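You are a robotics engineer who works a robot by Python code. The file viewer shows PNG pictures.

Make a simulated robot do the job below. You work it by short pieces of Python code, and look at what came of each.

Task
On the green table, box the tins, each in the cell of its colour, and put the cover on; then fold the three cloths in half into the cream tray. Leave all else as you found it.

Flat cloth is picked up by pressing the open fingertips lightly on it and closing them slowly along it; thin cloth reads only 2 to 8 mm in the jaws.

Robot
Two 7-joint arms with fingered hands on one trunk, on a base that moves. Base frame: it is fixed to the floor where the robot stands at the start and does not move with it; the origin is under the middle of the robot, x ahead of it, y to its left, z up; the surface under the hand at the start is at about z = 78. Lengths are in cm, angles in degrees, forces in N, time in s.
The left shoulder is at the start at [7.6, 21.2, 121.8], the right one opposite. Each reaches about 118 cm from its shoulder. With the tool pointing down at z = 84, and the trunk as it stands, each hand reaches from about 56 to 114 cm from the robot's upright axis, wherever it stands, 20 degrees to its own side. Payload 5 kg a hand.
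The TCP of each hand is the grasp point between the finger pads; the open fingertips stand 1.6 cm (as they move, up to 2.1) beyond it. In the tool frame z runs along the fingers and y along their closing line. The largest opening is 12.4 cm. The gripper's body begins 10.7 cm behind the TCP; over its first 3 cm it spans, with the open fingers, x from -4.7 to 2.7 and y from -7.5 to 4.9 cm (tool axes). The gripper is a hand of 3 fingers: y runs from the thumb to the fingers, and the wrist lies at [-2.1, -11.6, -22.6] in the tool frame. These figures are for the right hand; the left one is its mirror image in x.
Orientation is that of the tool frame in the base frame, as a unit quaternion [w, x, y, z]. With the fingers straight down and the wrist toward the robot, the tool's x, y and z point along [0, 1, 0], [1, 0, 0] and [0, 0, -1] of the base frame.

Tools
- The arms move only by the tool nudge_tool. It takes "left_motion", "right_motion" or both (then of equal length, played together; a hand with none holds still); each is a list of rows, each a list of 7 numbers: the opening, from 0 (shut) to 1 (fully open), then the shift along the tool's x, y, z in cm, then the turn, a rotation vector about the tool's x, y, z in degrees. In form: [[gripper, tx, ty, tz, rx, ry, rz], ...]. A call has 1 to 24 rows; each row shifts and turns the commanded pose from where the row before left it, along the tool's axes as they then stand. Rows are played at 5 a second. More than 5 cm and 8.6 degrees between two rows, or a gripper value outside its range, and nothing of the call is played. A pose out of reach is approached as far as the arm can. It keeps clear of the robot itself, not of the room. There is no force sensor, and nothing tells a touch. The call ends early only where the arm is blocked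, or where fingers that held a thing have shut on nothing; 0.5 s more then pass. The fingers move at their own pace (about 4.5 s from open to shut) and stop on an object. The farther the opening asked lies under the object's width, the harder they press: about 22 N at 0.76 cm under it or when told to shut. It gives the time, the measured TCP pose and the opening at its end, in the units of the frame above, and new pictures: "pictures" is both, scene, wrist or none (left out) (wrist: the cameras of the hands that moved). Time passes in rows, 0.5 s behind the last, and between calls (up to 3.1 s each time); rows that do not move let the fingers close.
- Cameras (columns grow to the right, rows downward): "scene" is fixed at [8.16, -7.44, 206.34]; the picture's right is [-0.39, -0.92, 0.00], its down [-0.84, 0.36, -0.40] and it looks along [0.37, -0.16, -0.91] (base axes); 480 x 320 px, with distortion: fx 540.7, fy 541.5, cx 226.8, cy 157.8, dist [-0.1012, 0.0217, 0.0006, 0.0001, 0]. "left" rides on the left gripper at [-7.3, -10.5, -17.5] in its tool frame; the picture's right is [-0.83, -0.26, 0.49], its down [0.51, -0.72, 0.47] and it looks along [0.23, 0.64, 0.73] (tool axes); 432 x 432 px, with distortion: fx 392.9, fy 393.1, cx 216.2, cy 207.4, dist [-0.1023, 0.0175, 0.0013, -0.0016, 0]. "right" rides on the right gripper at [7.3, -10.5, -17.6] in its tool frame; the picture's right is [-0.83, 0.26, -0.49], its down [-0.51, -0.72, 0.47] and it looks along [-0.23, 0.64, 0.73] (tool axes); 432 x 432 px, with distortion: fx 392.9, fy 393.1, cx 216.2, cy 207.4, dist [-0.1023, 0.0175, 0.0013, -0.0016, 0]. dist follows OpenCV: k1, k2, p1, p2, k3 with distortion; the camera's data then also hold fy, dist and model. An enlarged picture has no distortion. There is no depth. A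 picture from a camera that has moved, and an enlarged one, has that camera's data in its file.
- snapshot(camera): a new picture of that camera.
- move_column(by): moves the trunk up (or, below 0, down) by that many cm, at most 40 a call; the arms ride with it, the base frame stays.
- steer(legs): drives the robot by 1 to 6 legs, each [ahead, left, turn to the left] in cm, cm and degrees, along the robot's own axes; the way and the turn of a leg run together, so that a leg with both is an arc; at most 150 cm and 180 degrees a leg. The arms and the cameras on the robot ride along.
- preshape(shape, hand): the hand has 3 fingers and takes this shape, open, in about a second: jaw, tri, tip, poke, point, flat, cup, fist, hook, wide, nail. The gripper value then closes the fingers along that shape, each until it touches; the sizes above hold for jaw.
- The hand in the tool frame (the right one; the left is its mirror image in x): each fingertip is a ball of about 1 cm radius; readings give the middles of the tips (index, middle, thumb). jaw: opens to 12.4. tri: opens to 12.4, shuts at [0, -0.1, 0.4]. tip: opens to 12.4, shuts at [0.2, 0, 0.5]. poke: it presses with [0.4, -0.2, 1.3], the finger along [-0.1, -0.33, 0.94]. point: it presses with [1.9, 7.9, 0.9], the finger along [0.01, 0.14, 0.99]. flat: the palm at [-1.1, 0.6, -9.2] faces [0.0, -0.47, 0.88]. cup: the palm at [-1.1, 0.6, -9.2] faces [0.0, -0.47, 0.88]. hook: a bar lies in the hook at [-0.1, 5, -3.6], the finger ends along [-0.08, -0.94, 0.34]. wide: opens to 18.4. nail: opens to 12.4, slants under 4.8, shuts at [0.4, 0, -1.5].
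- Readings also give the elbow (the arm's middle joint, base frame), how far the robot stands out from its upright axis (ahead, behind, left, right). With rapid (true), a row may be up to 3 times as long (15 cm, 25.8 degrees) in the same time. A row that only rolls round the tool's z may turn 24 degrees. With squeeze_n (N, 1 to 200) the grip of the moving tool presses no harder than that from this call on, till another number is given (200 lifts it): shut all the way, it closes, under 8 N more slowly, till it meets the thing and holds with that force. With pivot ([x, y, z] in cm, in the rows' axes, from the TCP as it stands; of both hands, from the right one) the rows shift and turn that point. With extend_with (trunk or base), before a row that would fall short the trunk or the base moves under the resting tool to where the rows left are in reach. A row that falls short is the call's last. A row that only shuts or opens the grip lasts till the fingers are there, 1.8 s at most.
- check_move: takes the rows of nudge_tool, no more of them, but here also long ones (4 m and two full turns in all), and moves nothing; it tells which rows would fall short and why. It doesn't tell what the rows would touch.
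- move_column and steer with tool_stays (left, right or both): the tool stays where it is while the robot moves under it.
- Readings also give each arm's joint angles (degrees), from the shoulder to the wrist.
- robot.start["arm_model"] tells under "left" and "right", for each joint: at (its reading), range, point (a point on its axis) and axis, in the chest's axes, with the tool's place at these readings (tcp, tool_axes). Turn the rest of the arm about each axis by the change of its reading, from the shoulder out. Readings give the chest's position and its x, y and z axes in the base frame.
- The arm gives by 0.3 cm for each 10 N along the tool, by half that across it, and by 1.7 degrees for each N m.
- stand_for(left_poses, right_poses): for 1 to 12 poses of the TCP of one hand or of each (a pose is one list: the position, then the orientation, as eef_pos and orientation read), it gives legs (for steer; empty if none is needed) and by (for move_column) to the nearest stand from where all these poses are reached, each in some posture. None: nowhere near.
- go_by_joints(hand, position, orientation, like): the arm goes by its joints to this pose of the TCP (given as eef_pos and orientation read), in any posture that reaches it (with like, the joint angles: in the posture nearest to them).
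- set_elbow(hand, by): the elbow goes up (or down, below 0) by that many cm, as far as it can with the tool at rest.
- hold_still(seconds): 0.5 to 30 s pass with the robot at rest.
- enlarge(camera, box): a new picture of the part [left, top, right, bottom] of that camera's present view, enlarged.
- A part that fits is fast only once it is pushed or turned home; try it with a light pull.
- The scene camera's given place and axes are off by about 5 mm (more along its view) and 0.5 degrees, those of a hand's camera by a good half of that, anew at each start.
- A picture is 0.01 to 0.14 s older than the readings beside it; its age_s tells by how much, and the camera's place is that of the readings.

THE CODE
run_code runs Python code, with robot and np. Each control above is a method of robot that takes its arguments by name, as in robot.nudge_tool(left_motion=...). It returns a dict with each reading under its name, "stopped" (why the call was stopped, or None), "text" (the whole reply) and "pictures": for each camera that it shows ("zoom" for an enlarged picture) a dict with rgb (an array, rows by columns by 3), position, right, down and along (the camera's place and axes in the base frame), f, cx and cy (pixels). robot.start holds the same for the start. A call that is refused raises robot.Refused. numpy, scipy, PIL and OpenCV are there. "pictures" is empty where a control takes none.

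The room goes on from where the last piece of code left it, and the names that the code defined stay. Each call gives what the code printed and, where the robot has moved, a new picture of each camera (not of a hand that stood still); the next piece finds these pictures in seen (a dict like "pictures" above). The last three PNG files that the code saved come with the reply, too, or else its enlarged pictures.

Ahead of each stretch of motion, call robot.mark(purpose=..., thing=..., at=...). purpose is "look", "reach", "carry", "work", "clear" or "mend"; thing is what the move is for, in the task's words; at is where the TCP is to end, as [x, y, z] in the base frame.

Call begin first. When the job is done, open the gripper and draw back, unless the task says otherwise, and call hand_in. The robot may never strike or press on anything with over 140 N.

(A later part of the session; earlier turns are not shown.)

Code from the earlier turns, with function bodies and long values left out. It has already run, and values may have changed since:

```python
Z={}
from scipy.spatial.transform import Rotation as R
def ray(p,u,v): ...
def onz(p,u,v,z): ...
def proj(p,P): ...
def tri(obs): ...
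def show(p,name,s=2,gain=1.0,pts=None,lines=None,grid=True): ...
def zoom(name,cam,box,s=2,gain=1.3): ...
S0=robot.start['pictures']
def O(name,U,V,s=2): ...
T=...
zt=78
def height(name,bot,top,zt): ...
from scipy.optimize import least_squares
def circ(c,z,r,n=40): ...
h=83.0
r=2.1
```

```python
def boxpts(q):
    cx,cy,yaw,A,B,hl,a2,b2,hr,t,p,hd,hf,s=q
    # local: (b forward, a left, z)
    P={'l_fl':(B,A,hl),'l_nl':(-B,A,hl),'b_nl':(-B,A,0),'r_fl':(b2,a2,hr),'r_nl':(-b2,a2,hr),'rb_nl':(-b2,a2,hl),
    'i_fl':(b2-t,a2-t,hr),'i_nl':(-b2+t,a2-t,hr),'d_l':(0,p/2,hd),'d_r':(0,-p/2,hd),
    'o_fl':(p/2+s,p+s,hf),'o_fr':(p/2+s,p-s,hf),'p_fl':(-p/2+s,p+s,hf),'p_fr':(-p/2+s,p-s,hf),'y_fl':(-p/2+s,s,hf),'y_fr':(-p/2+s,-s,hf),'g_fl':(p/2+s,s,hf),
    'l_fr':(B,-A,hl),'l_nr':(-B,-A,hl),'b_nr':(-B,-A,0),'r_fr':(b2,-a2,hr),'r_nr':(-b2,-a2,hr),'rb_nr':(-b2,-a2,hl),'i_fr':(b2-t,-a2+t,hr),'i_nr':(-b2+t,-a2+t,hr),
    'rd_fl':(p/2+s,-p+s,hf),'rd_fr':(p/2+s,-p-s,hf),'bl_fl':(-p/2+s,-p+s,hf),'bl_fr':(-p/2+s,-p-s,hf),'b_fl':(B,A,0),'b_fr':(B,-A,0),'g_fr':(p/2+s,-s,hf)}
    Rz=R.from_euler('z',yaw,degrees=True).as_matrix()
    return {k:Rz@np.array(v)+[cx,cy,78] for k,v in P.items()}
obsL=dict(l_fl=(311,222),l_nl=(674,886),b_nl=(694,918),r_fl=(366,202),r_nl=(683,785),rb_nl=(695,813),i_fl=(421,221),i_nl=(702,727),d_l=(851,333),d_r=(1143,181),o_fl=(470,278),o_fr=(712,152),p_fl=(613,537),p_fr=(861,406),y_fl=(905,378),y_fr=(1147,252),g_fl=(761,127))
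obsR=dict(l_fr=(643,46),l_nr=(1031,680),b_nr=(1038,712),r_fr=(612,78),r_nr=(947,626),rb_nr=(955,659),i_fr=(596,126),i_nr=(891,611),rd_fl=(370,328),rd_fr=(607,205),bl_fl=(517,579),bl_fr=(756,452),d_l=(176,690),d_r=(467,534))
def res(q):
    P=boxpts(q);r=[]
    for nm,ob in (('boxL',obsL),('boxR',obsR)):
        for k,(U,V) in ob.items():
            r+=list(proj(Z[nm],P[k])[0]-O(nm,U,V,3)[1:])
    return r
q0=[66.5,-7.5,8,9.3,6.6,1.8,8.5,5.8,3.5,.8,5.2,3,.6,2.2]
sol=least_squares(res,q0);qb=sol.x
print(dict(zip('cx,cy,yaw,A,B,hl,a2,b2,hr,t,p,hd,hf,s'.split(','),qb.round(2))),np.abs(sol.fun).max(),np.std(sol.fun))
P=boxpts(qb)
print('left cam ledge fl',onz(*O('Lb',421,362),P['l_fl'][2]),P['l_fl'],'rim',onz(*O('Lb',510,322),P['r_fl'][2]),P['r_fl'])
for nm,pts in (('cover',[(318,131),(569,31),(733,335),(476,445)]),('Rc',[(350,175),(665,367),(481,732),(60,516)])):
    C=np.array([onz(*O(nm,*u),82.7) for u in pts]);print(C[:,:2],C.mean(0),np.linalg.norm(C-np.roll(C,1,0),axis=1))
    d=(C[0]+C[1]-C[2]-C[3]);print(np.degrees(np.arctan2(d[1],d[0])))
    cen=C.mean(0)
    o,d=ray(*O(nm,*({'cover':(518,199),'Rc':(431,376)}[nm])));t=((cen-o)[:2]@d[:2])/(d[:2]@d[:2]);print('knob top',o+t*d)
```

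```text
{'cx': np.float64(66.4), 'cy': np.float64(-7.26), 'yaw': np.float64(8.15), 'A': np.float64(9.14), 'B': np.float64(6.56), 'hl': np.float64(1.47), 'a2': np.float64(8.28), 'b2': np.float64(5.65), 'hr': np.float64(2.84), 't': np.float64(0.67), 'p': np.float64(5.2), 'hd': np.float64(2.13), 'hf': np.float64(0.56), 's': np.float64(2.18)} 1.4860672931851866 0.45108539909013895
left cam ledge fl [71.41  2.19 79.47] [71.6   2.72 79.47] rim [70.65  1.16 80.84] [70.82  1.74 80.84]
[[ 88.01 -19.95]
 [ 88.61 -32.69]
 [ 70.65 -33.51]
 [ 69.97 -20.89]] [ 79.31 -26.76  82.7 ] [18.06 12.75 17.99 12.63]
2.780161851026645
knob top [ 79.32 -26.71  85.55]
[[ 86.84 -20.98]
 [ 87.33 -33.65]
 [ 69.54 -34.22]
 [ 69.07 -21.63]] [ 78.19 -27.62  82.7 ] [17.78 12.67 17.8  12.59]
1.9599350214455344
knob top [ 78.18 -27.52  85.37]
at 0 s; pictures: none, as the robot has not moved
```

```python
from scipy.spatial.transform import Slerp
def q2R(q): return R.from_quat([q[1],q[2],q[3],q[0]])
def R2q(r): x,y,z,w=r.as_quat(); return [w,x,y,z]
R0=R.from_matrix(np.array([[0,1,0],[1,0,0],[0,0,-1]],float).T)
def ori(yaw=0,pitch=0,roll=0):
    # yaw about base z; pitch>0: fingers point forward (along tool y); roll about the tool's y
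    return R.from_euler('z',yaw,degrees=True)*R0*R.from_euler('x',-pitch,degrees=True)*R.from_euler('y',roll,degrees=True)
last=robot.start
CMD={h:(np.array(last[h+'_eef_pos']),q2R(last[h+'_orientation'])) for h in ('left','right')}
G={'left':1.0,'right':1.0}
def rows_from(start,poses,gs):
    p,r=start;rows=[]
    for (p2,r2),g in zip(poses,gs):
        t=r.inv().apply(np.array(p2)-p);w=(r.inv()*r2).as_rotvec(degrees=True)
        rows.append([float(g)]+[float(x) for x in t]+[float(x) for x in w]);p,r=np.array(p2,float),r2
    return rows
def chk(hand,poses):
    rows=rows_from(CMD[hand],[(np.array(p,float),r) for p,r in poses],[G[hand]]*len(poses))
    r=robot.check_move(**{hand+'_motion':rows});return r
Rb=R.from_euler('z',8.15,degrees=True)
cellpos=lambda f,l:Rb.apply([f*2.6,l*5.2,0])[:2]+[66.4,-7.26]
CELL=dict(purple=cellpos(-1,1),yellow=cellpos(-1,0),blue=cellpos(-1,-1),orange=cellpos(1,1),green=cellpos(1,0),red=cellpos(1,-1))
print(CELL)
r=chk('left',[([57.4,13.4,90],ori(0)),([57.4,13.4,83],ori(0)),([57.4,13.4,90],ori(0)),([63,-2.5,90],ori(8)),([63,-2.5,83.5],ori(8)),([57.7,7.2,90],ori(0)),([57.7,7.2,83],ori(0)),([64.6,-12.8,90],ori(8)),([64.6,-12.8,83.5],ori(8)),([67,13.7,83],ori(-20)),([69,-7,83.5],ori(-37))])
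print(r)
r=chk('right',[([83.5,-14,92],ori(53)),([83.5,-14,83],ori(53)),([68,-1.7,90],ori(53)),([68,-1.7,83.5],ori(53)),([64.4,-23.6,90],ori(-37)),([64.4,-23.6,83],ori(-37)),([69.7,-12,90],ori(-37)),([69.7,-12,83.5],ori(-37)),([78.5,-27,90],ori(-37)),([78.5,-27,85],ori(-37)),([66,-7,92],ori(59))])
print(r['text'])
print('wall floor',[onz(S0['scene'],u,v,0) for u,v in [(362,238),(388,272)]])
zoom('rr','scene',[300,150,480,320],s=2,gain=1.6)
```

```text
{'purple': array([63.09, -2.48]), 'yellow': array([63.83, -7.63]), 'blue': array([ 64.56, -12.78]), 'orange': array([68.24, -1.74]), 'green': array([68.97, -6.89]), 'red': array([ 69.71, -12.04])}
{'stopped': None, 'text': 'every row is in reach\nleft fingertips at the last pose, as now bent (base frame): [[74.1, -12.0, 83.1], [75.7, -10.1, 83.0], [63.2, -2.7, 83.3]]', 'every row is in reach': '', 'left fingertips at the last pose, as now bent (base frame)': [[74.1, -12.0, 83.1], [75.7, -10.1, 83.0], [63.2, -2.7, 83.3]], 'pictures': {}}
every row is in reach
right fingertips at the last pose, as now bent (base frame): [[68.9, -0.4, 91.6], [71.1, -1.6, 91.5], [62.3, -13.2, 91.8]]
wall floor [array([ 39.78, -78.69,  -0.  ]), array([ 23.78, -81.62,   0.  ])]
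at 0 s; pictures: scene, rr.png
```

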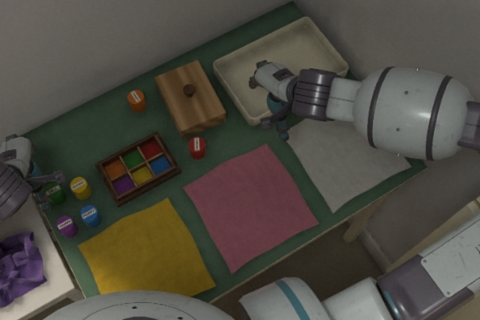

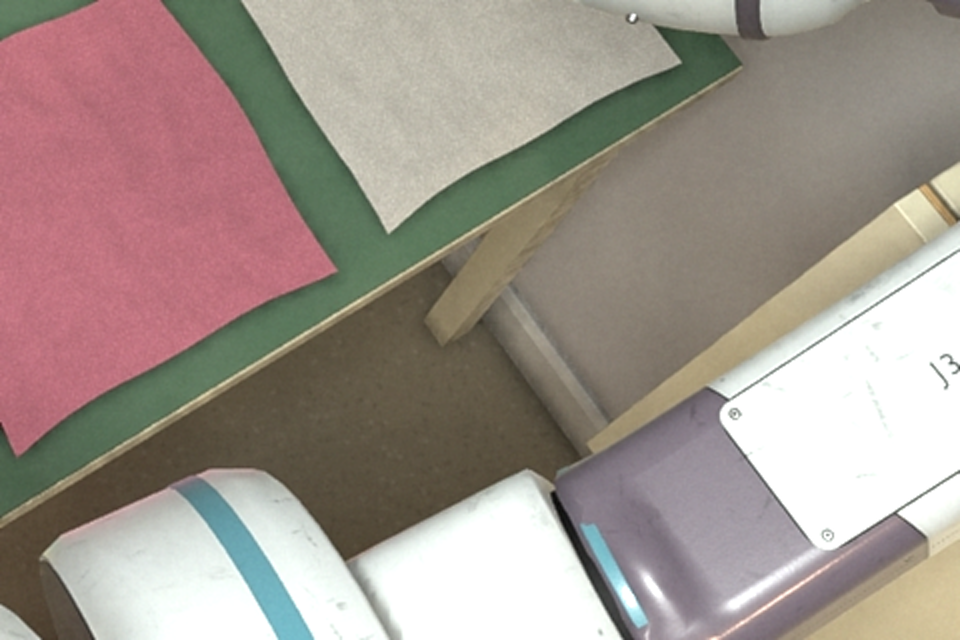

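```python
def plan(start,g0,wps,vmax=4.0,wmax=7.5,acc=1.0,vend=0.5,gmax=0.045,vstart=0.8):
    """wps: list of dict(p=,r=,g=,rad=,v=); returns poses,gs at 5 Hz with rounded corners"""
    P=[np.array(start[0],float)];Rs=[start[1]];Gs=[g0];rad=[0];vs=[vmax]
    for w in wps:
        P.append(np.array(w.get('p',P[-1]),float));Rs.append(w.get('r',Rs[-1]));Gs.append(w.get('g',Gs[-1]));rad.append(w.get('rad',3.0));vs.append(w.get('v',vmax))
    n=len(P);L=[max(np.linalg.norm(P[i+1]-P[i]),1e-3) for i in range(n-1)]
    us=np.linspace(0,n-1,(n-1)*200+1)
    lin=lambda u:(lambda i:P[i]+(P[i+1]-P[i])*(u-i))(min(int(u),n-2))
    X=np.array([lin(u) for u in us])
    for i in range(1,n-1):
        a=min(rad[i]/L[i-1],0.5 if i>1 else .9);b=min(rad[i]/L[i],0.5 if i<n-2 else .9)
        if a<=0 or b<=0: continue
        A,B=lin(i-a),lin(i+b);m=(us>=i-a)&(us<=i+b)
        t=np.where(us[m]<=i,(us[m]-(i-a))/a*.5,.5+(us[m]-i)/b*.5)[:,None]
        X[m]=(1-t)**2*A+2*t*(1-t)*P[i]+t**2*B
    sl=Slerp(np.arange(n),R.concatenate(Rs));RR=sl(us);GG=np.interp(us,np.arange(n),Gs)
    dp=np.linalg.norm(np.diff(X,axis=0),axis=1);dw=np.degrees((RR[:-1].inv()*RR[1:]).magnitude());dg=np.abs(np.diff(GG))
    ds=np.maximum.reduce([dp,dw*vmax/wmax,dg*vmax/gmax,np.full(len(dp),1e-6)])
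    seg=np.minimum(us[:-1].astype(int),n-2)
    v=np.array([min(vmax,vs[s+1]*ds[k]/max(dp[k],1e-9)) for k,s in enumerate(seg)])
    v[0]=min(v[0],vstart);v[-1]=min(v[-1],vend)
    for k in range(1,len(v)): v[k]=min(v[k],np.sqrt(v[k-1]**2+2*acc*ds[k]))
    for k in range(len(v)-2,-1,-1): v[k]=min(v[k],np.sqrt(v[k+1]**2+2*acc*ds[k]))
    t=np.r_[0,np.cumsum(ds/v)]
    def sample(N=None):
        N=N or int(np.ceil(t[-1]));uu=np.interp(np.linspace(0,t[-1],N+1)[1:],t,us);uu=np.clip(uu,0,n-1)
        XX=np.stack([np.interp(uu,us,X[:,j]) for j in range(3)],1);rr=sl(uu)
        return [(XX[k],rr[k]) for k in range(N)],list(np.interp(uu,np.arange(n),Gs))
    return int(np.ceil(t[-1])),sample
def status(r,hands=('left','right')):
    print('t',r['t'],'stopped:',r['stopped'])
    for h in hands:
        p=np.array(r[h+'_eef_pos']);e=(q2R(r[h+'_orientation'])*CMD[h][1].inv()).as_rotvec(degrees=True)
        print(h,p,'err',p-CMD[h][0],e,'gap',r[h+'_finger_gap'],'tips',r[h+'_fingertips'],'elbow',r[h+'_elbow'],'J',r[h+'_joint angles'])
def play(tr,**kw):
    """tr: {hand:(poses,gs)}"""
    global last
    N=len(next(iter(tr.values()))[0]);nch=int(np.ceil(N/24));cuts=np.linspace(0,N,nch+1).round().astype(int)
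    for a,b in zip(cuts[:-1],cuts[1:]):
        args={h+'_motion':rows_from(CMD[h],ps[a:b],gs[a:b]) for h,(ps,gs) in tr.items()}
        r=robot.nudge_tool(**args,**kw);last=r
        for h,(ps,gs) in tr.items(): CMD[h]=(np.array(ps[b-1][0]),ps[b-1][1]);G[h]=gs[b-1]
        if r['stopped']:
            print(r['text']);status(r,tr.keys())
            for h in tr: CMD[h]=(np.array(r[h+'_eef_pos']),q2R(r[h+'_orientation']))
            raise RuntimeError('stopped')
    status(r,tr.keys());return r
def move(left=None,right=None,nk={},dry=False,**kw):
    pl={h:plan(CMD[h],G[h],w,**kw) for h,w in (('left',left),('right',right)) if w}
    N=max(v[0] for v in pl.values());tr={h:v[1](N) for h,v in pl.items()}
    print('rows',N)
    if dry: return tr
    return play(tr,**nk)
def grip(hand,g,n=1,**kw):
    hs=[hand] if isinstance(hand,str) else hand
    return play({h:([CMD[h]]*n,[g]*n) for h in hs},**kw)
TIN=dict(yellow=[65.85,7.45],green=[66.95,13.8],blue=[57.7,7.3],purple=[57.42,13.5],orange=[83.3,-14.1],red=[64.1,-23.7])
def tcp_for(hand,xy,z,yaw):
    off=np.array([0.33 if hand=='left' else -0.36,0.1,0]);p=np.array([xy[0],xy[1],z])-ori(yaw).apply(off);return p
robot.mark(purpose='reach',thing='purple tin',at=list(tcp_for('left',TIN['purple'],83,4)))
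r=move(left=[dict(p=tcp_for('left',TIN['purple'],88,4),r=ori(4),g=0.54)])
```

```text
rows 14
t 3.3 stopped: None
left [57.39 13.19 87.96] err [ 0.05  0.03 -0.04] [-0.16 -0.17  0.13] gap 6.79 tips [[-0.86, 4.28, 0.56], [1.44, 4.32, 0.51], [0.0, -4.43, 0.43]] elbow [33.21, 55.99, 100.79] J [76.5, 50.3, -61.5, 137.5, 30.8, -96.4, 74.9]
at 3 s; pictures: scene, left
```

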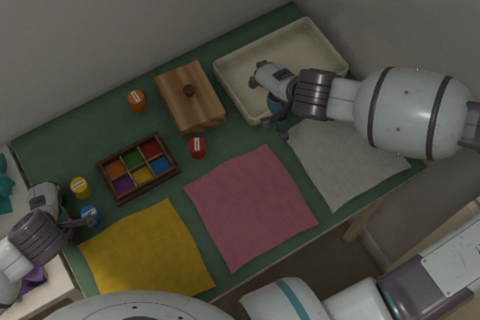

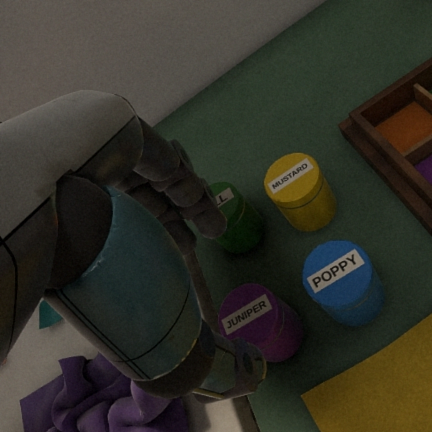

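```python
zoom('L1','left',[200,130,400,380],s=2,gain=2.2)
zoom('L1b','left',[320,50,432,250],s=2,gain=2.6)
```

```text
at 3 s; pictures: L1.png, L1b.png
```

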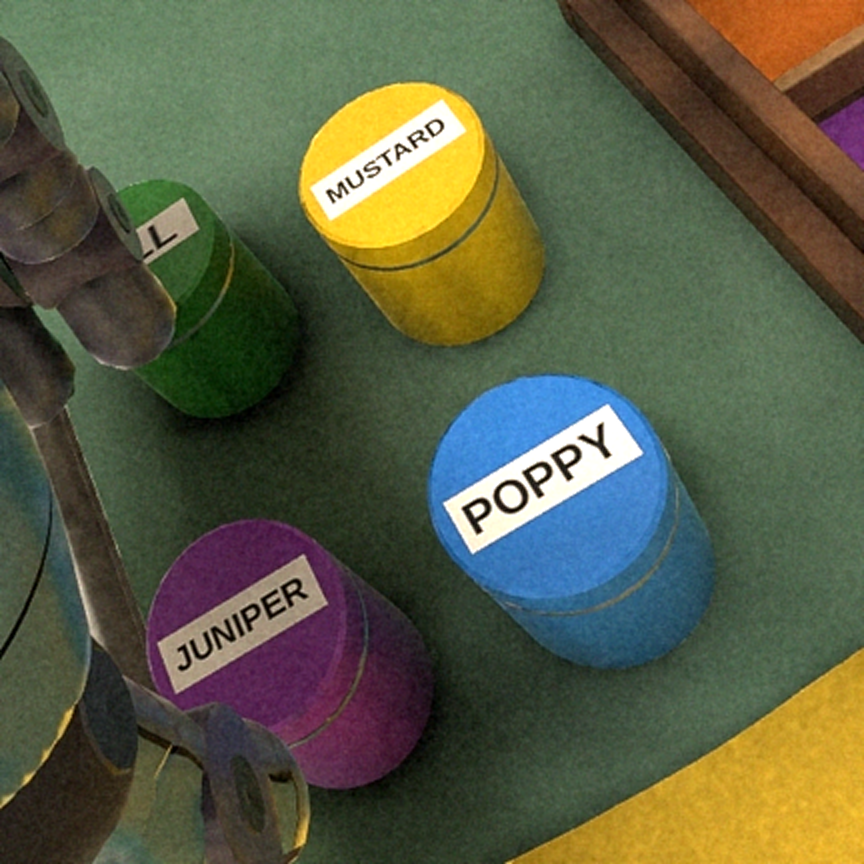

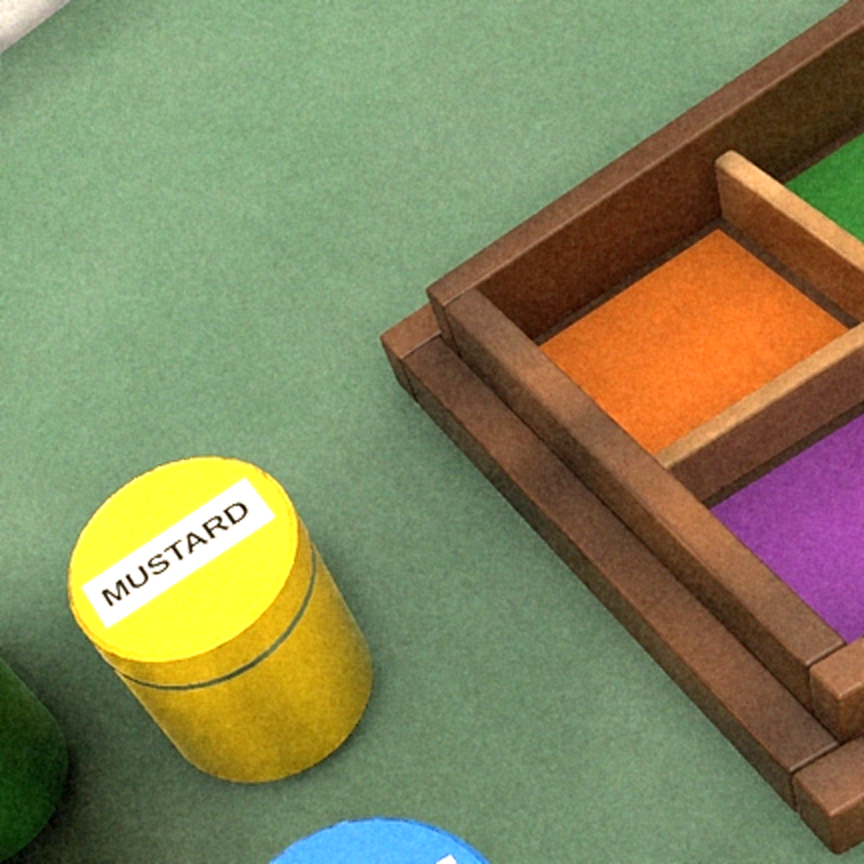

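```python
pairs={'m1':((411,253),(310,189)),'m2':((556,155),(444,99)),'m3':((592,201),(466,131)),'m4':((444,298),(330,221)),
'p1':((646,671),(443,505)),'p2':((824,562),(610,404)),'p4':((691,738),(473,554)),
'j1':((322,825),(158,645)),'j2':((487,723),(304,554)),'j3':((527,789),(328,603)),'d2':((252,250),(184,198))}
for k,(a,b) in pairs.items():
    X,e=tri([O('Lt',*a),O('L1',*b)]);print(k,X,np.round(e,2),onz(*O('Lt',*a),83)[:2],onz(*O('L1',*b),83)[:2])
for k,(a,b) in {'l_fl':((421,362),(380,337)),'r_fl':((510,322),(427,290)),'i_fl':((596,332),(476,287))}.items():
    X,e=tri([O('Lb',*a),O('L1b',*b)]);print(k,X,np.round(e,2),P[k],onz(*O('L1b',*b),P[k][2]))
for k,b in {'p_fl':(710,510),'o_fr':(720,228),'o_fl':(540,346),'i_nl':(846,644)}.items(): print(k,P[k],onz(*O('L1b',*b),P[k][2]))
for k,(a,b) in {'purple':((158,645),(328,603)),'blue':((443,505),(643,454)),'yellow':((310,189),(466,131))}.items():
    print(k,(onz(*O('L1',*a),83)+onz(*O('L1',*b),83))/2)
```

```text
m1 [65.99  9.16 83.43] [0.03 0.03] [66.17  9.16] [66.35  9.27]
m2 [66.46  5.76 83.44] [0.01 0.01] [66.63  5.74] [66.83  5.77]
m3 [65.3   5.65 83.54] [0.01 0.01] [65.5   5.63] [65.74  5.67]
m4 [64.89  9.   83.48] [0.03 0.03] [65.07  9.01] [65.26  9.11]
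p1 [57.9   9.   83.38] [0.03 0.03] [57.96  9.  ] [58.07  9.1 ]
p2 [58.35  5.59 83.42] [0.01 0.01] [58.42  5.57] [58.56  5.61]
p4 [56.81  8.85 83.4 ] [0. 0.] [56.85  8.87] [56.98  8.92]
j1 [57.64 15.19 83.33] [0.02 0.02] [57.7  15.26] [57.79 15.36]
j2 [58.08 11.78 83.48] [0.03 0.03] [58.16 11.83] [58.3  11.94]
j3 [56.99 11.62 83.5 ] [0.01 0.01] [57.05 11.69] [57.2  11.78]
d2 [67.54 12.01 83.44] [0.02 0.02] [67.74 12.07] [67.94 12.17]
l_fl [71.23  2.26 79.82] [0.03 0.03] [71.6   2.72 79.47] [71.55  2.24 79.47]
r_fl [70.49  1.23 81.15] [0.03 0.03] [70.82  1.74 80.84] [70.78  1.21 80.84]
i_fl [69.69  0.53 81.43] [0.03 0.03] [70.26  0.99 80.84] [70.23  0.45 80.84]
p_fl [64.94 -0.01 78.56] [64.84 -0.98 78.56]
o_fr [70.7  -3.59 78.56] [70.6  -4.21 78.56]
o_fl [70.08  0.72 78.56] [70.08 -0.31 78.56]
i_nl [60.38 -0.43 80.84] [60.16 -0.84 80.84]
purple [57.49 13.57 83.  ]
blue [57.76  7.3  83.  ]
yellow [66.04  7.47 83.  ]
at 3 s; pictures: none, as the robot has not moved
```

```python
TIN.update(purple=[57.35,13.45],blue=[57.62,7.25],yellow=[65.7,7.38],green=[66.8,13.65])
ZG=82.7
r=move(left=[dict(p=tcp_for('left',TIN['purple'],ZG,4),g=0.46)],vmax=2.0)
r=grip('left',0.2,nk if False else 1,squeeze_n=10)
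zoom('Lg','left',[150,170,350,370],s=2,gain=2.4)
```

```text
rows 4
t 4.6 stopped: None
left [57.34 13.13 82.65] err [ 0.07  0.02 -0.05] [-0.16 -0.17  0.13] gap 5.68 tips [[-0.78, 3.8, 0.42], [1.52, 3.84, 0.52], [0.06, -3.92, 0.21]] elbow [31.47, 56.1, 99.1] J [72.6, 50.6, -64.9, 135.0, 24.8, -91.6, 75.7]
t 5.8 stopped: None
left [57.33 13.13 82.65] err [ 0.06  0.02 -0.05] [-0.16 -0.17  0.13] gap 3.83 tips [[-0.98, 2.58, 0.36], [1.54, 2.78, 0.36], [-0.02, -2.88, 0.23]] elbow [31.47, 56.1, 99.1] J [72.6, 50.6, -64.9, 135.0, 24.8, -91.6, 75.8]
at 6 s; pictures: scene, left, Lg.png
```

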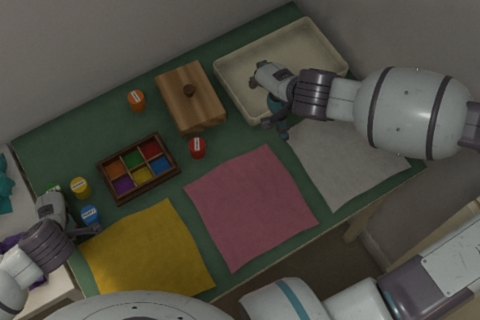

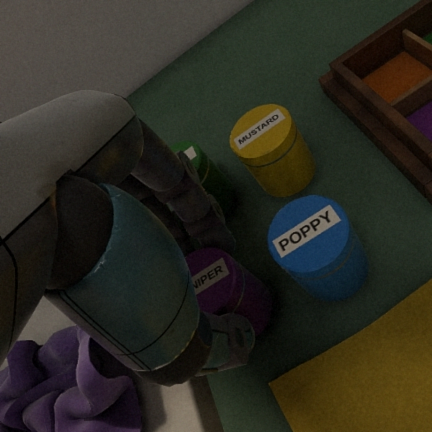

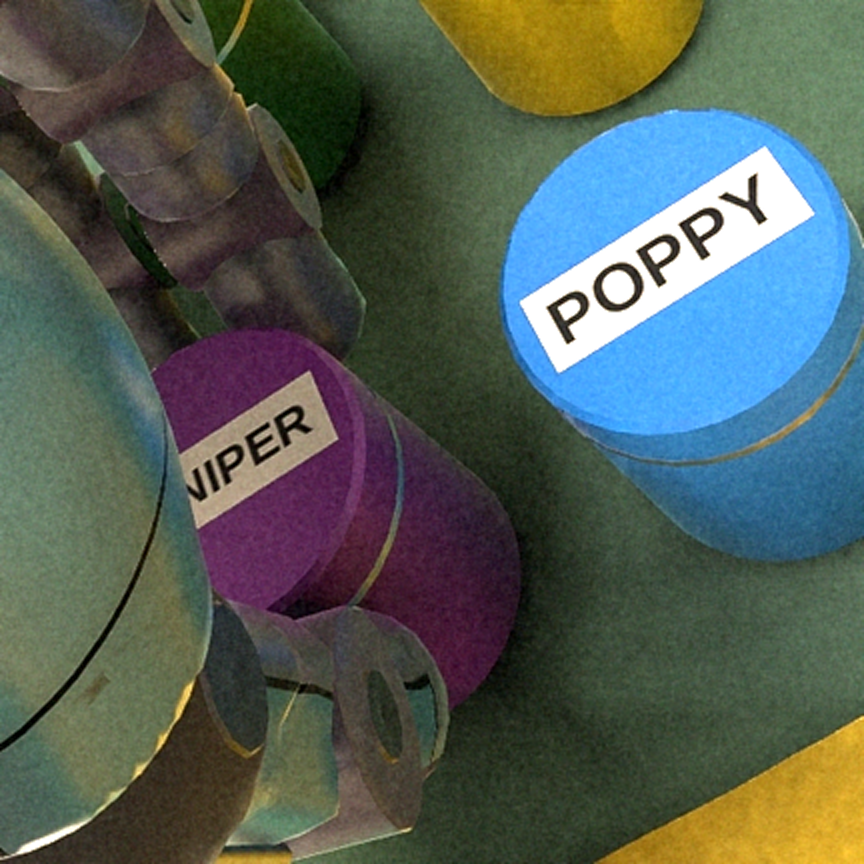

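```python
ZT=78.4   # table height as the left hand's camera sees it
def tinlines(c,zb,rot=None):
    return [circ(c,zb+5.0,2.1),circ(c,zb,2.04),circ(c,zb+4.1,2.1)]
j2=onz(*O('Lg',311,371),ZT+5);j3=onz(*O('Lg',339,439),ZT+5);print(j2,j3, onz(*O('Lg',767,146),ZT+5), onz(*O('Lg',519,302),ZT+5))
sh=((j2+j3)/2)[:2]-np.array([57.535,11.70]);print('shift',sh)
c=np.array([57.32,13.40])+sh
show(Z['Lg'],'Lg',2,2.4,lines=tinlines(c,ZT))
def pose(h): return np.array(last[h+'_eef_pos']),q2R(last[h+'_orientation'])
p,r_=pose('left');INH=r_.inv().apply(np.r_[c,ZT]-p);print('tin bottom in tool',INH)
OFFL=np.array([-0.35,-0.45])
def tcp_place(inh,xy,zb,yaw): return np.r_[xy,zb]-ori(yaw).apply(inh)
tgt=tcp_place(INH,CELL['purple']+OFFL,ZT+2.84+0.8,8)
robot.mark(purpose='carry',thing='purple tin',at=list(tgt-[0,0,3.0]))
p0=CMD['left'][0]
r=move(left=[dict(p=p0+[0,0,7.5],rad=2.0),dict(p=tgt+[0,0,3.6],r=ori(8),rad=3),dict(p=tgt)],vmax=3.5)
zoom('Lp','left',[130,130,432,432],s=2,gain=2.4)
```

```text
[58.36 11.84 83.4 ] [57.28 11.7  83.4 ] [58.39  5.58 83.4 ] [57.94  8.99 83.4 ]
shift [0.29 0.07]
tin bottom in tool [0.33 0.29 4.25]
rows 10
t 8.3 stopped: None
left [62.45 -3.33 86.3 ] err [-0.05 -0.03  0.01] [-0.01  0.16  0.03] gap 3.48 tips [[-0.79, 2.62, 0.54], [1.64, 2.7, 0.45], [-0.02, -2.88, 0.23]] elbow [44.1, 39.11, 96.23] J [82.1, 25.9, -68.9, 121.9, 24.2, -106.9, 81.0]
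at 8 s; pictures: scene, left, Lg.png, Lp.png
```

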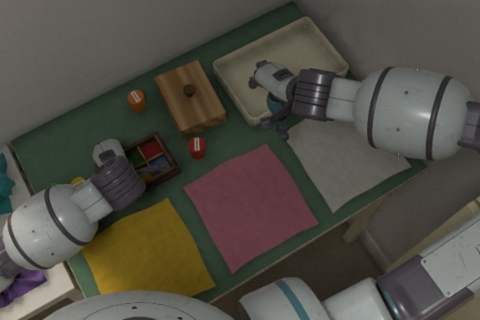

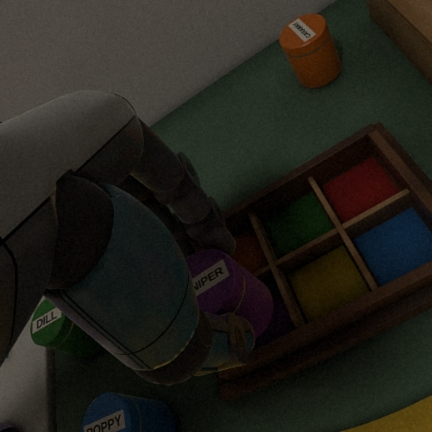

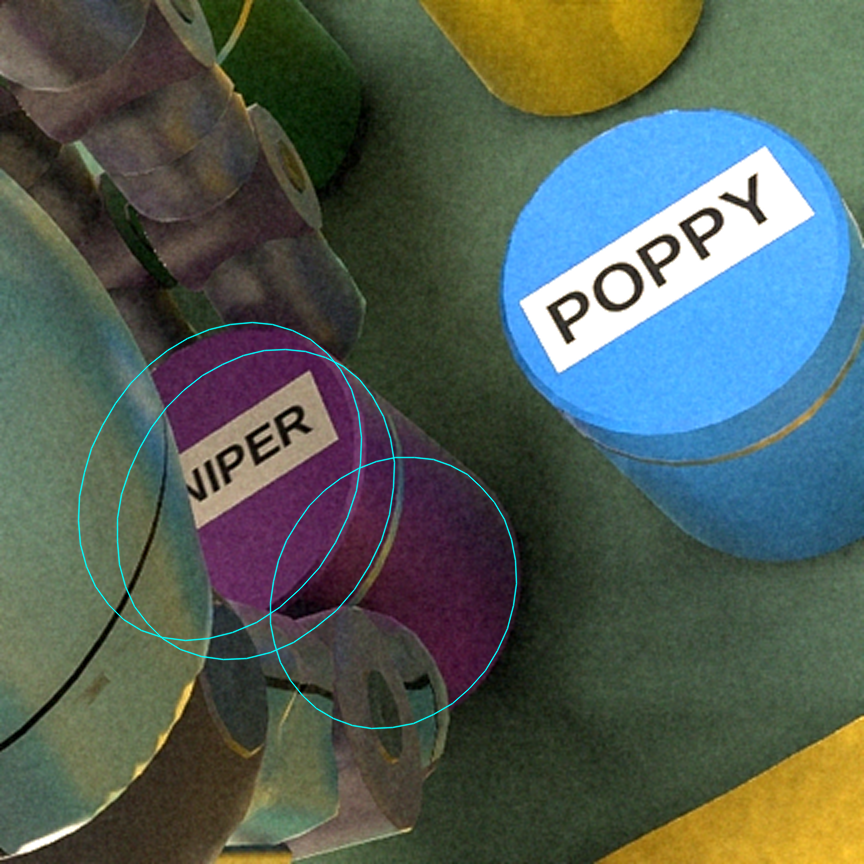

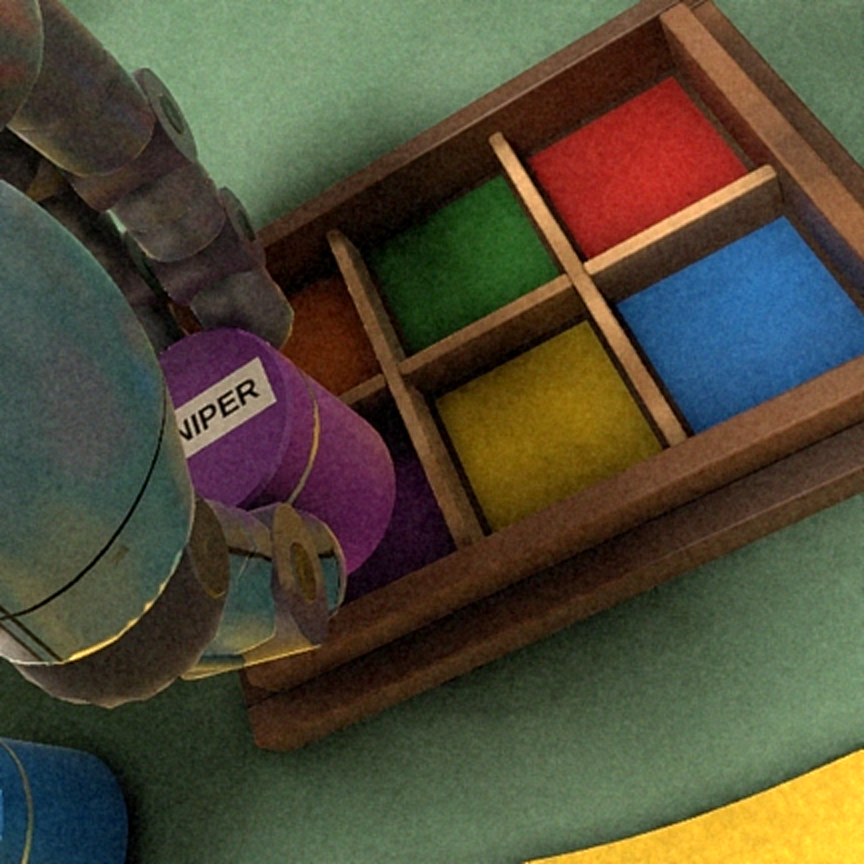

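```python
def boxP(x,y,z,yaw,q=None):
    q=(qb if q is None else q).copy();q[:3]=x,y,yaw
    return {k:v+[0,0,z-78] for k,v in boxpts(q).items()}
def fitbox(nm,ob,s=2,z=None,x0=None):
    def res(v):
        Pp=boxP(v[0],v[1],v[2] if z is None else z,v[3]);r=[]
        for k,(U,V) in ob.items(): r+=list(proj(Z[nm],Pp[k])[0]-O(nm,U,V,s)[1:])
        return r+[0.001*(v[2]-78.3)]
    so=least_squares(res,x0 or [66,-7.7,78.3,8.15],loss='soft_l1');v=so.x
    if z is not None:v[2]=z
    print('box',v,'res',np.std(so.fun).round(2));return v
def boxlines(v):
    q=qb;A,B,hl,a2,b2,hr,t,p,hd,hf,s=q[3:]
    Rz=R.from_euler('z',v[3],degrees=True)
    rect=lambda b,a,h,cb=0,ca=0:Rz.apply([[cb+b,ca+a,h],[cb+b,ca-a,h],[cb-b,ca-a,h],[cb-b,ca+a,h],[cb+b,ca+a,h]])+v[:3]
    L=[rect(B,A,hl),rect(b2,a2,hr),rect(b2-t,a2-t,hr)]
    for f in(-1,1):
        for l in(-1,0,1): L.append(rect(2.42,2.42,hd,f*p/2,l*p))
    return L
def cellof(v,f,l): return (R.from_euler('z',v[3],degrees=True).apply([f*2.6,l*5.2,0])+v[:3])[:2]
ob=dict(d_l=(393,371),d_r=(578,275),rd_fl=(528,160),rd_fr=(673,75),bl_fl=(617,305),bl_fr=(785,216),y_fl=(436,400),y_fr=(586,321),g_fl=(368,252),g_fr=(503,174),i_fr=(661,17),b_nl=(270,752))
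v=fitbox('Lp',ob);v2=fitbox('Lp',ob,z=ZT)
def fittin(nm,c0,zb0,pts,s=2,fixz=True,up=(0,0,1)):
    # pts: dict top/seam/bot -> list of pixel points on these circles
    hh=dict(top=(5.0,2.1),seam=(4.0,2.1),bot=(0.0,2.04))
    def res(v):
        r=[]
        for k,l in pts.items():
            for U,V in l:
                X=onz(*O(nm,U,V,s),(zb0 if fixz else v[2])+hh[k][0]);r.append(np.linalg.norm(X[:2]-v[:2])-hh[k][1])
        return r+[1e-3*(v[2]-zb0)]
    so=least_squares(res,[c0[0],c0[1],zb0]);print('tin',so.x,so.fun.round(2));return so.x
p,r_=pose('left');tb=p+r_.apply(INH);print('pred',tb)
pts=dict(top=[(170,346),(200,331),(230,327),(255,336)],bot=[(381,440),(395,480),(387,525),(360,564)],seam=[(316,410),(316,445),(303,482)])
tt=fittin('Lp',tb,tb[2],pts);fittin('Lp',tb,tb[2],dict(bot=pts['bot']));fittin('Lp',tb,tb[2],dict(top=pts['top'],seam=pts['seam']))
print('cell',cellof(v,-1,1),cellof(v2,-1,1))
show(Z['Lp'],'Lp',2,2.4,lines=boxlines(v2)+tinlines(tt,tt[2]))
```

```text
box [65.9  -7.75 78.45  7.36] res 1.43
box [65.92 -7.75 78.4   7.41] res 1.51
pred [62.68 -2.96 82.05]
tin [62.56 -3.03 82.05] [-0.03 -0.01  0.01 -0.02  0.04  0.03 -0.01 -0.02 -0.01 -0.01 -0.03  0.  ]
tin [62.6  -3.06 82.05] [-0.    0.01 -0.01  0.    0.  ]
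tin [62.55 -3.01 82.05] [-0.03 -0.    0.02 -0.01  0.    0.   -0.02  0.  ]
cell [62.65 -2.93] [62.67 -2.93]
at 8 s; pictures: Lp.png
```

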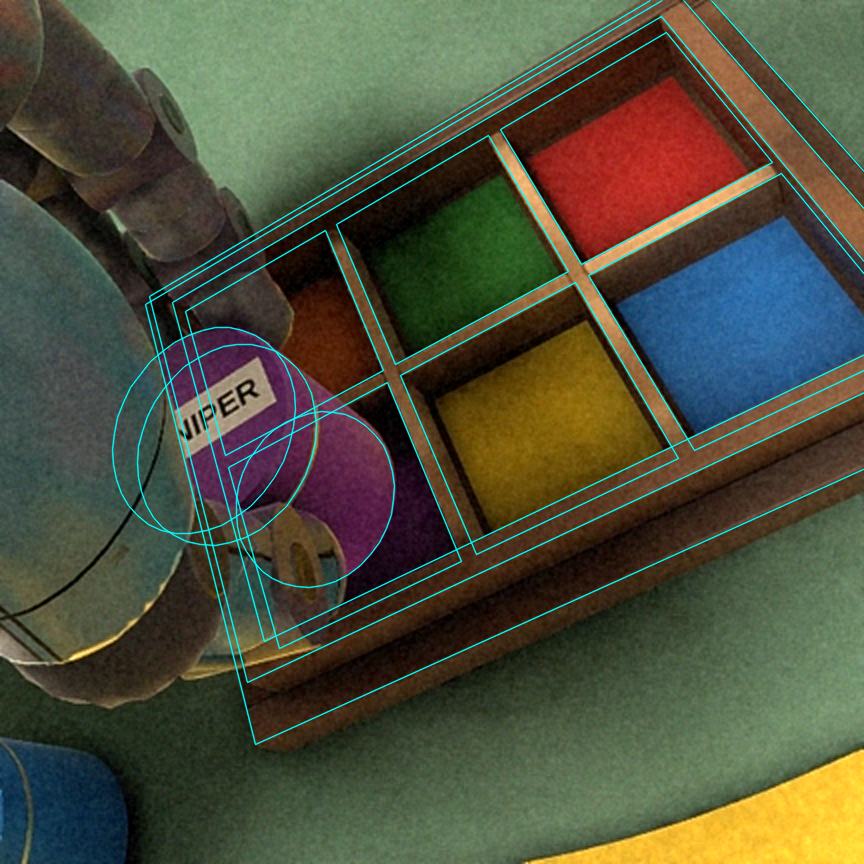

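```python
VB=v2.copy()
def lower_release(hand,dxy,z,gopen=0.43):
    p=CMD[hand][0].copy();p[:2]+=dxy
    mid=p.copy();mid[2]-=0.6;p[2]=z
    move(**{hand:[dict(p=mid,rad=0.3),dict(p=p)]},vmax=1.2,vend=0.4,vstart=0.5)
    robot.mark(purpose='clear',thing=THING,at=list(p+[0,0,4]))
    grip(hand,gopen)
def fetch(hand,name,yaw_pick,yaw_place,cell,zg,inh,hover=0.8,zt_=None):
    global THING
    zt_=ZT if zt_ is None else zt_
    THING=name+' tin'
    g=tcp_for(hand,TIN[name],zg,yaw_pick);p0=CMD[hand][0]
    robot.mark(purpose='reach',thing=THING,at=list(g))
    move(**{hand:[dict(p=[p0[0],p0[1],max(p0[2],88.5)],rad=2.0),dict(p=[g[0],g[1],88.5],r=ori(yaw_pick),g=0.49,rad=2.5),dict(p=g,v=2.0)]},vmax=3.5)
    grip(hand,0.2,squeeze_n=10)
    tgt=tcp_place(inh,cell,zt_+2.84+hover,yaw_place)
    robot.mark(purpose='carry',thing=THING,at=list(tgt-[0,0,3.0]))
    move(**{hand:[dict(p=g+[0,0,7.8],rad=2.0),dict(p=[tgt[0],tgt[1],g[2]+7.8],r=ori(yaw_place),rad=1.8),dict(p=tgt,v=2.0)]},vmax=3.5)
THING='purple tin'
p,r_=pose('left');INH=r_.inv().apply(np.array([62.58,-3.04,82.05])-p);print(INH)
lower_release('left',[0.08,0.1],83.3)
zoom('Lq','left',[130,130,432,432],s=2,gain=2.4)
fetch('left','blue',4,8,cellof(VB,-1,-1),ZG,INH)
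zoom('Lp','left',[100,130,402,432],s=2,gain=2.4)
```

```text
[0.27 0.18 4.25]
rows 3
t 9.2 stopped: None
left [62.56 -3.14 83.31] err [-0.02  0.06  0.01] [-0.01  0.16  0.11] gap 3.48 tips [[-0.79, 2.62, 0.54], [1.64, 2.7, 0.45], [-0.02, -2.88, 0.23]] elbow [43.1, 39.7, 95.4] J [80.6, 26.8, -70.8, 120.7, 22.1, -103.9, 81.6]
t 10.5 stopped: None
left [62.57 -3.16 83.33] err [-0.01  0.04  0.03] [-0.01  0.16  0.03] gap 5.1 tips [[-0.82, 3.58, 0.53], [1.62, 3.65, 0.44], [0.01, -3.65, 0.37]] elbow [43.1, 39.7, 95.4] J [80.6, 26.8, -70.8, 120.7, 22.1, -103.9, 81.6]
rows 9
t 12.7 stopped: None
left [57.52  6.98 82.67] err [-0.02  0.07 -0.03] [ 0.07  0.25 -0.03] gap 5.94 tips [[-0.95, 4.05, 0.44], [1.6, 4.01, 0.56], [0.06, -4.09, 0.41]] elbow [36.11, 50.7, 96.91] J [75.7, 41.9, -68.6, 132.6, 23.3, -97.7, 78.1]
t 14.3 stopped: None
left [57.52  6.97 82.66] err [-0.02  0.06 -0.04] [ 0.07  0.25 -0.03] gap 3.54 tips [[-0.9, 2.58, 0.54], [1.48, 2.6, 0.52], [-0.01, -2.8, 0.26]] elbow [36.11, 50.7, 96.91] J [75.7, 42.0, -68.6, 132.6, 23.3, -97.6, 78.1]
rows 12
t 17.1 stopped: None
left [ 63.81 -13.5   86.2 ] err [-0.06  0.04 -0.09] [-0.08 -0.09 -0.21] gap 3.36 tips [[-0.9, 2.58, 0.54], [1.61, 2.6, 0.46], [0.02, -2.95, 0.38]] elbow [47.5, 29.42, 96.29] J [85.0, 13.9, -72.3, 112.0, 22.2, -108.1, 83.2]
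at 17 s; pictures: scene, left, Lq.png, Lp.png
```

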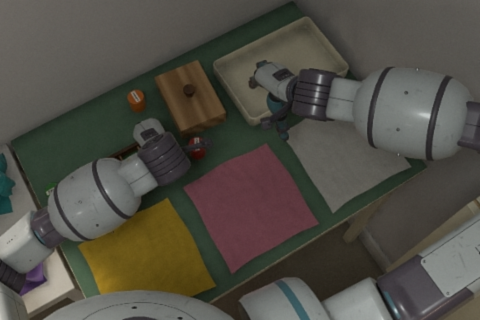

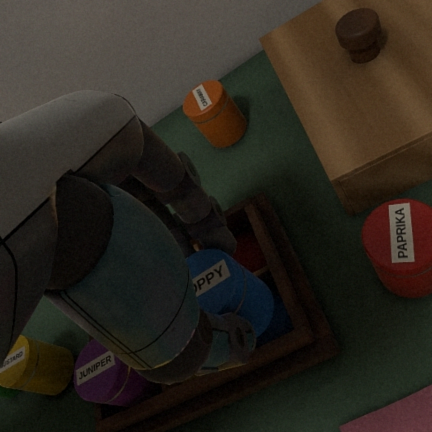

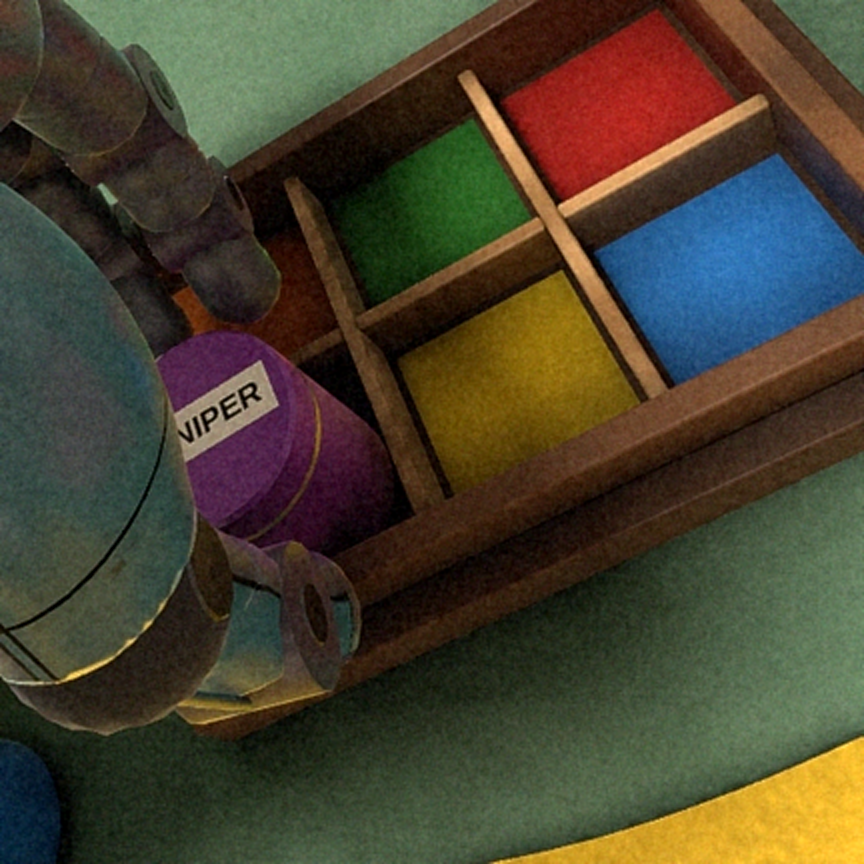

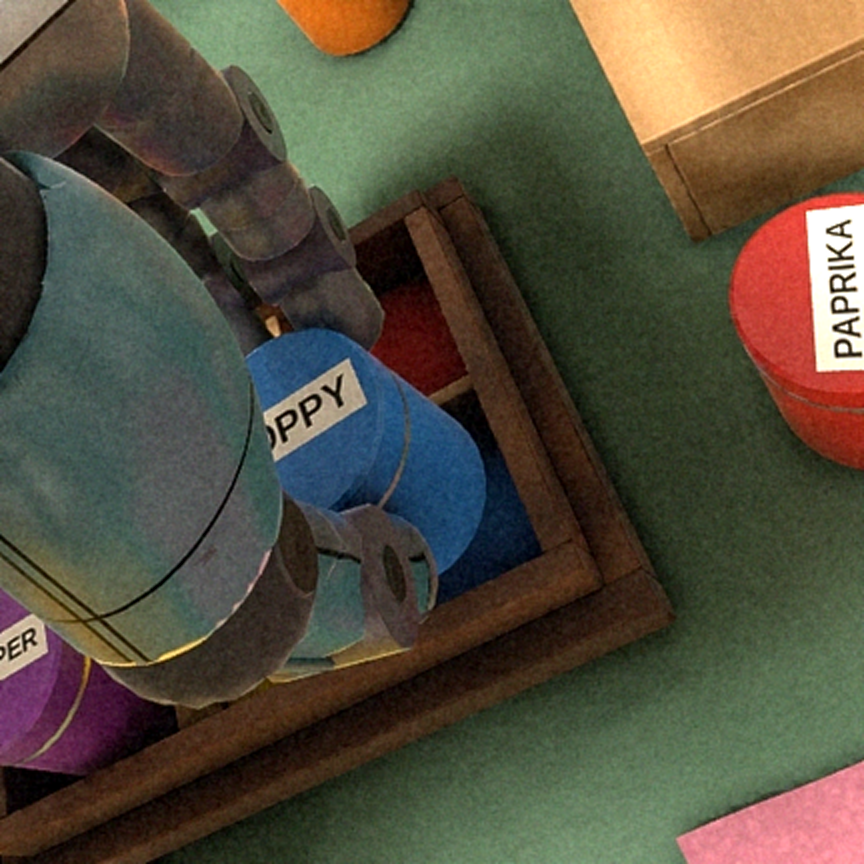

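```python
ob=dict(l_fr=(457,177),r_fr=(418,189),i_fr=(406,216),i_nr=(544,553),r_nr=(597,586),l_nr=(672,617))
v=fitbox('Lp',ob);v2=fitbox('Lp',ob,z=ZT)
p,r_=pose('left');tb=p+r_.apply(INH);print('pred',tb)
pts=dict(top=[(260,346),(290,331),(320,327),(345,336)],bot=[(472,440),(486,480),(477,525),(450,564)],seam=[(406,410),(406,445),(393,482)])
tt=fittin('Lp',tb,tb[2],pts)
print('cell',cellof(v,-1,-1),cellof(v2,-1,-1),cellof(VB,-1,-1))
show(Z['Lp'],'Lp',2,3,lines=boxlines(v2)+tinlines(tt,tt[2]))
zoom('Lo','left',[150,0,432,300],s=2,gain=2.2)
```

```text
box [65.42 -8.02 78.93  7.92] res 2.18
box [65.69 -7.91 78.4   8.07] res 2.91
pred [ 63.96 -13.22  81.95]
tin [ 63.94 -13.25  81.95] [-0.05 -0.03 -0.   -0.03  0.07  0.05 -0.03 -0.05 -0.02 -0.01 -0.03  0.  ]
cell [ 63.56 -13.53] [ 63.85 -13.42] [ 64.01 -13.24]
at 17 s; pictures: Lp.png, Lo.png
```

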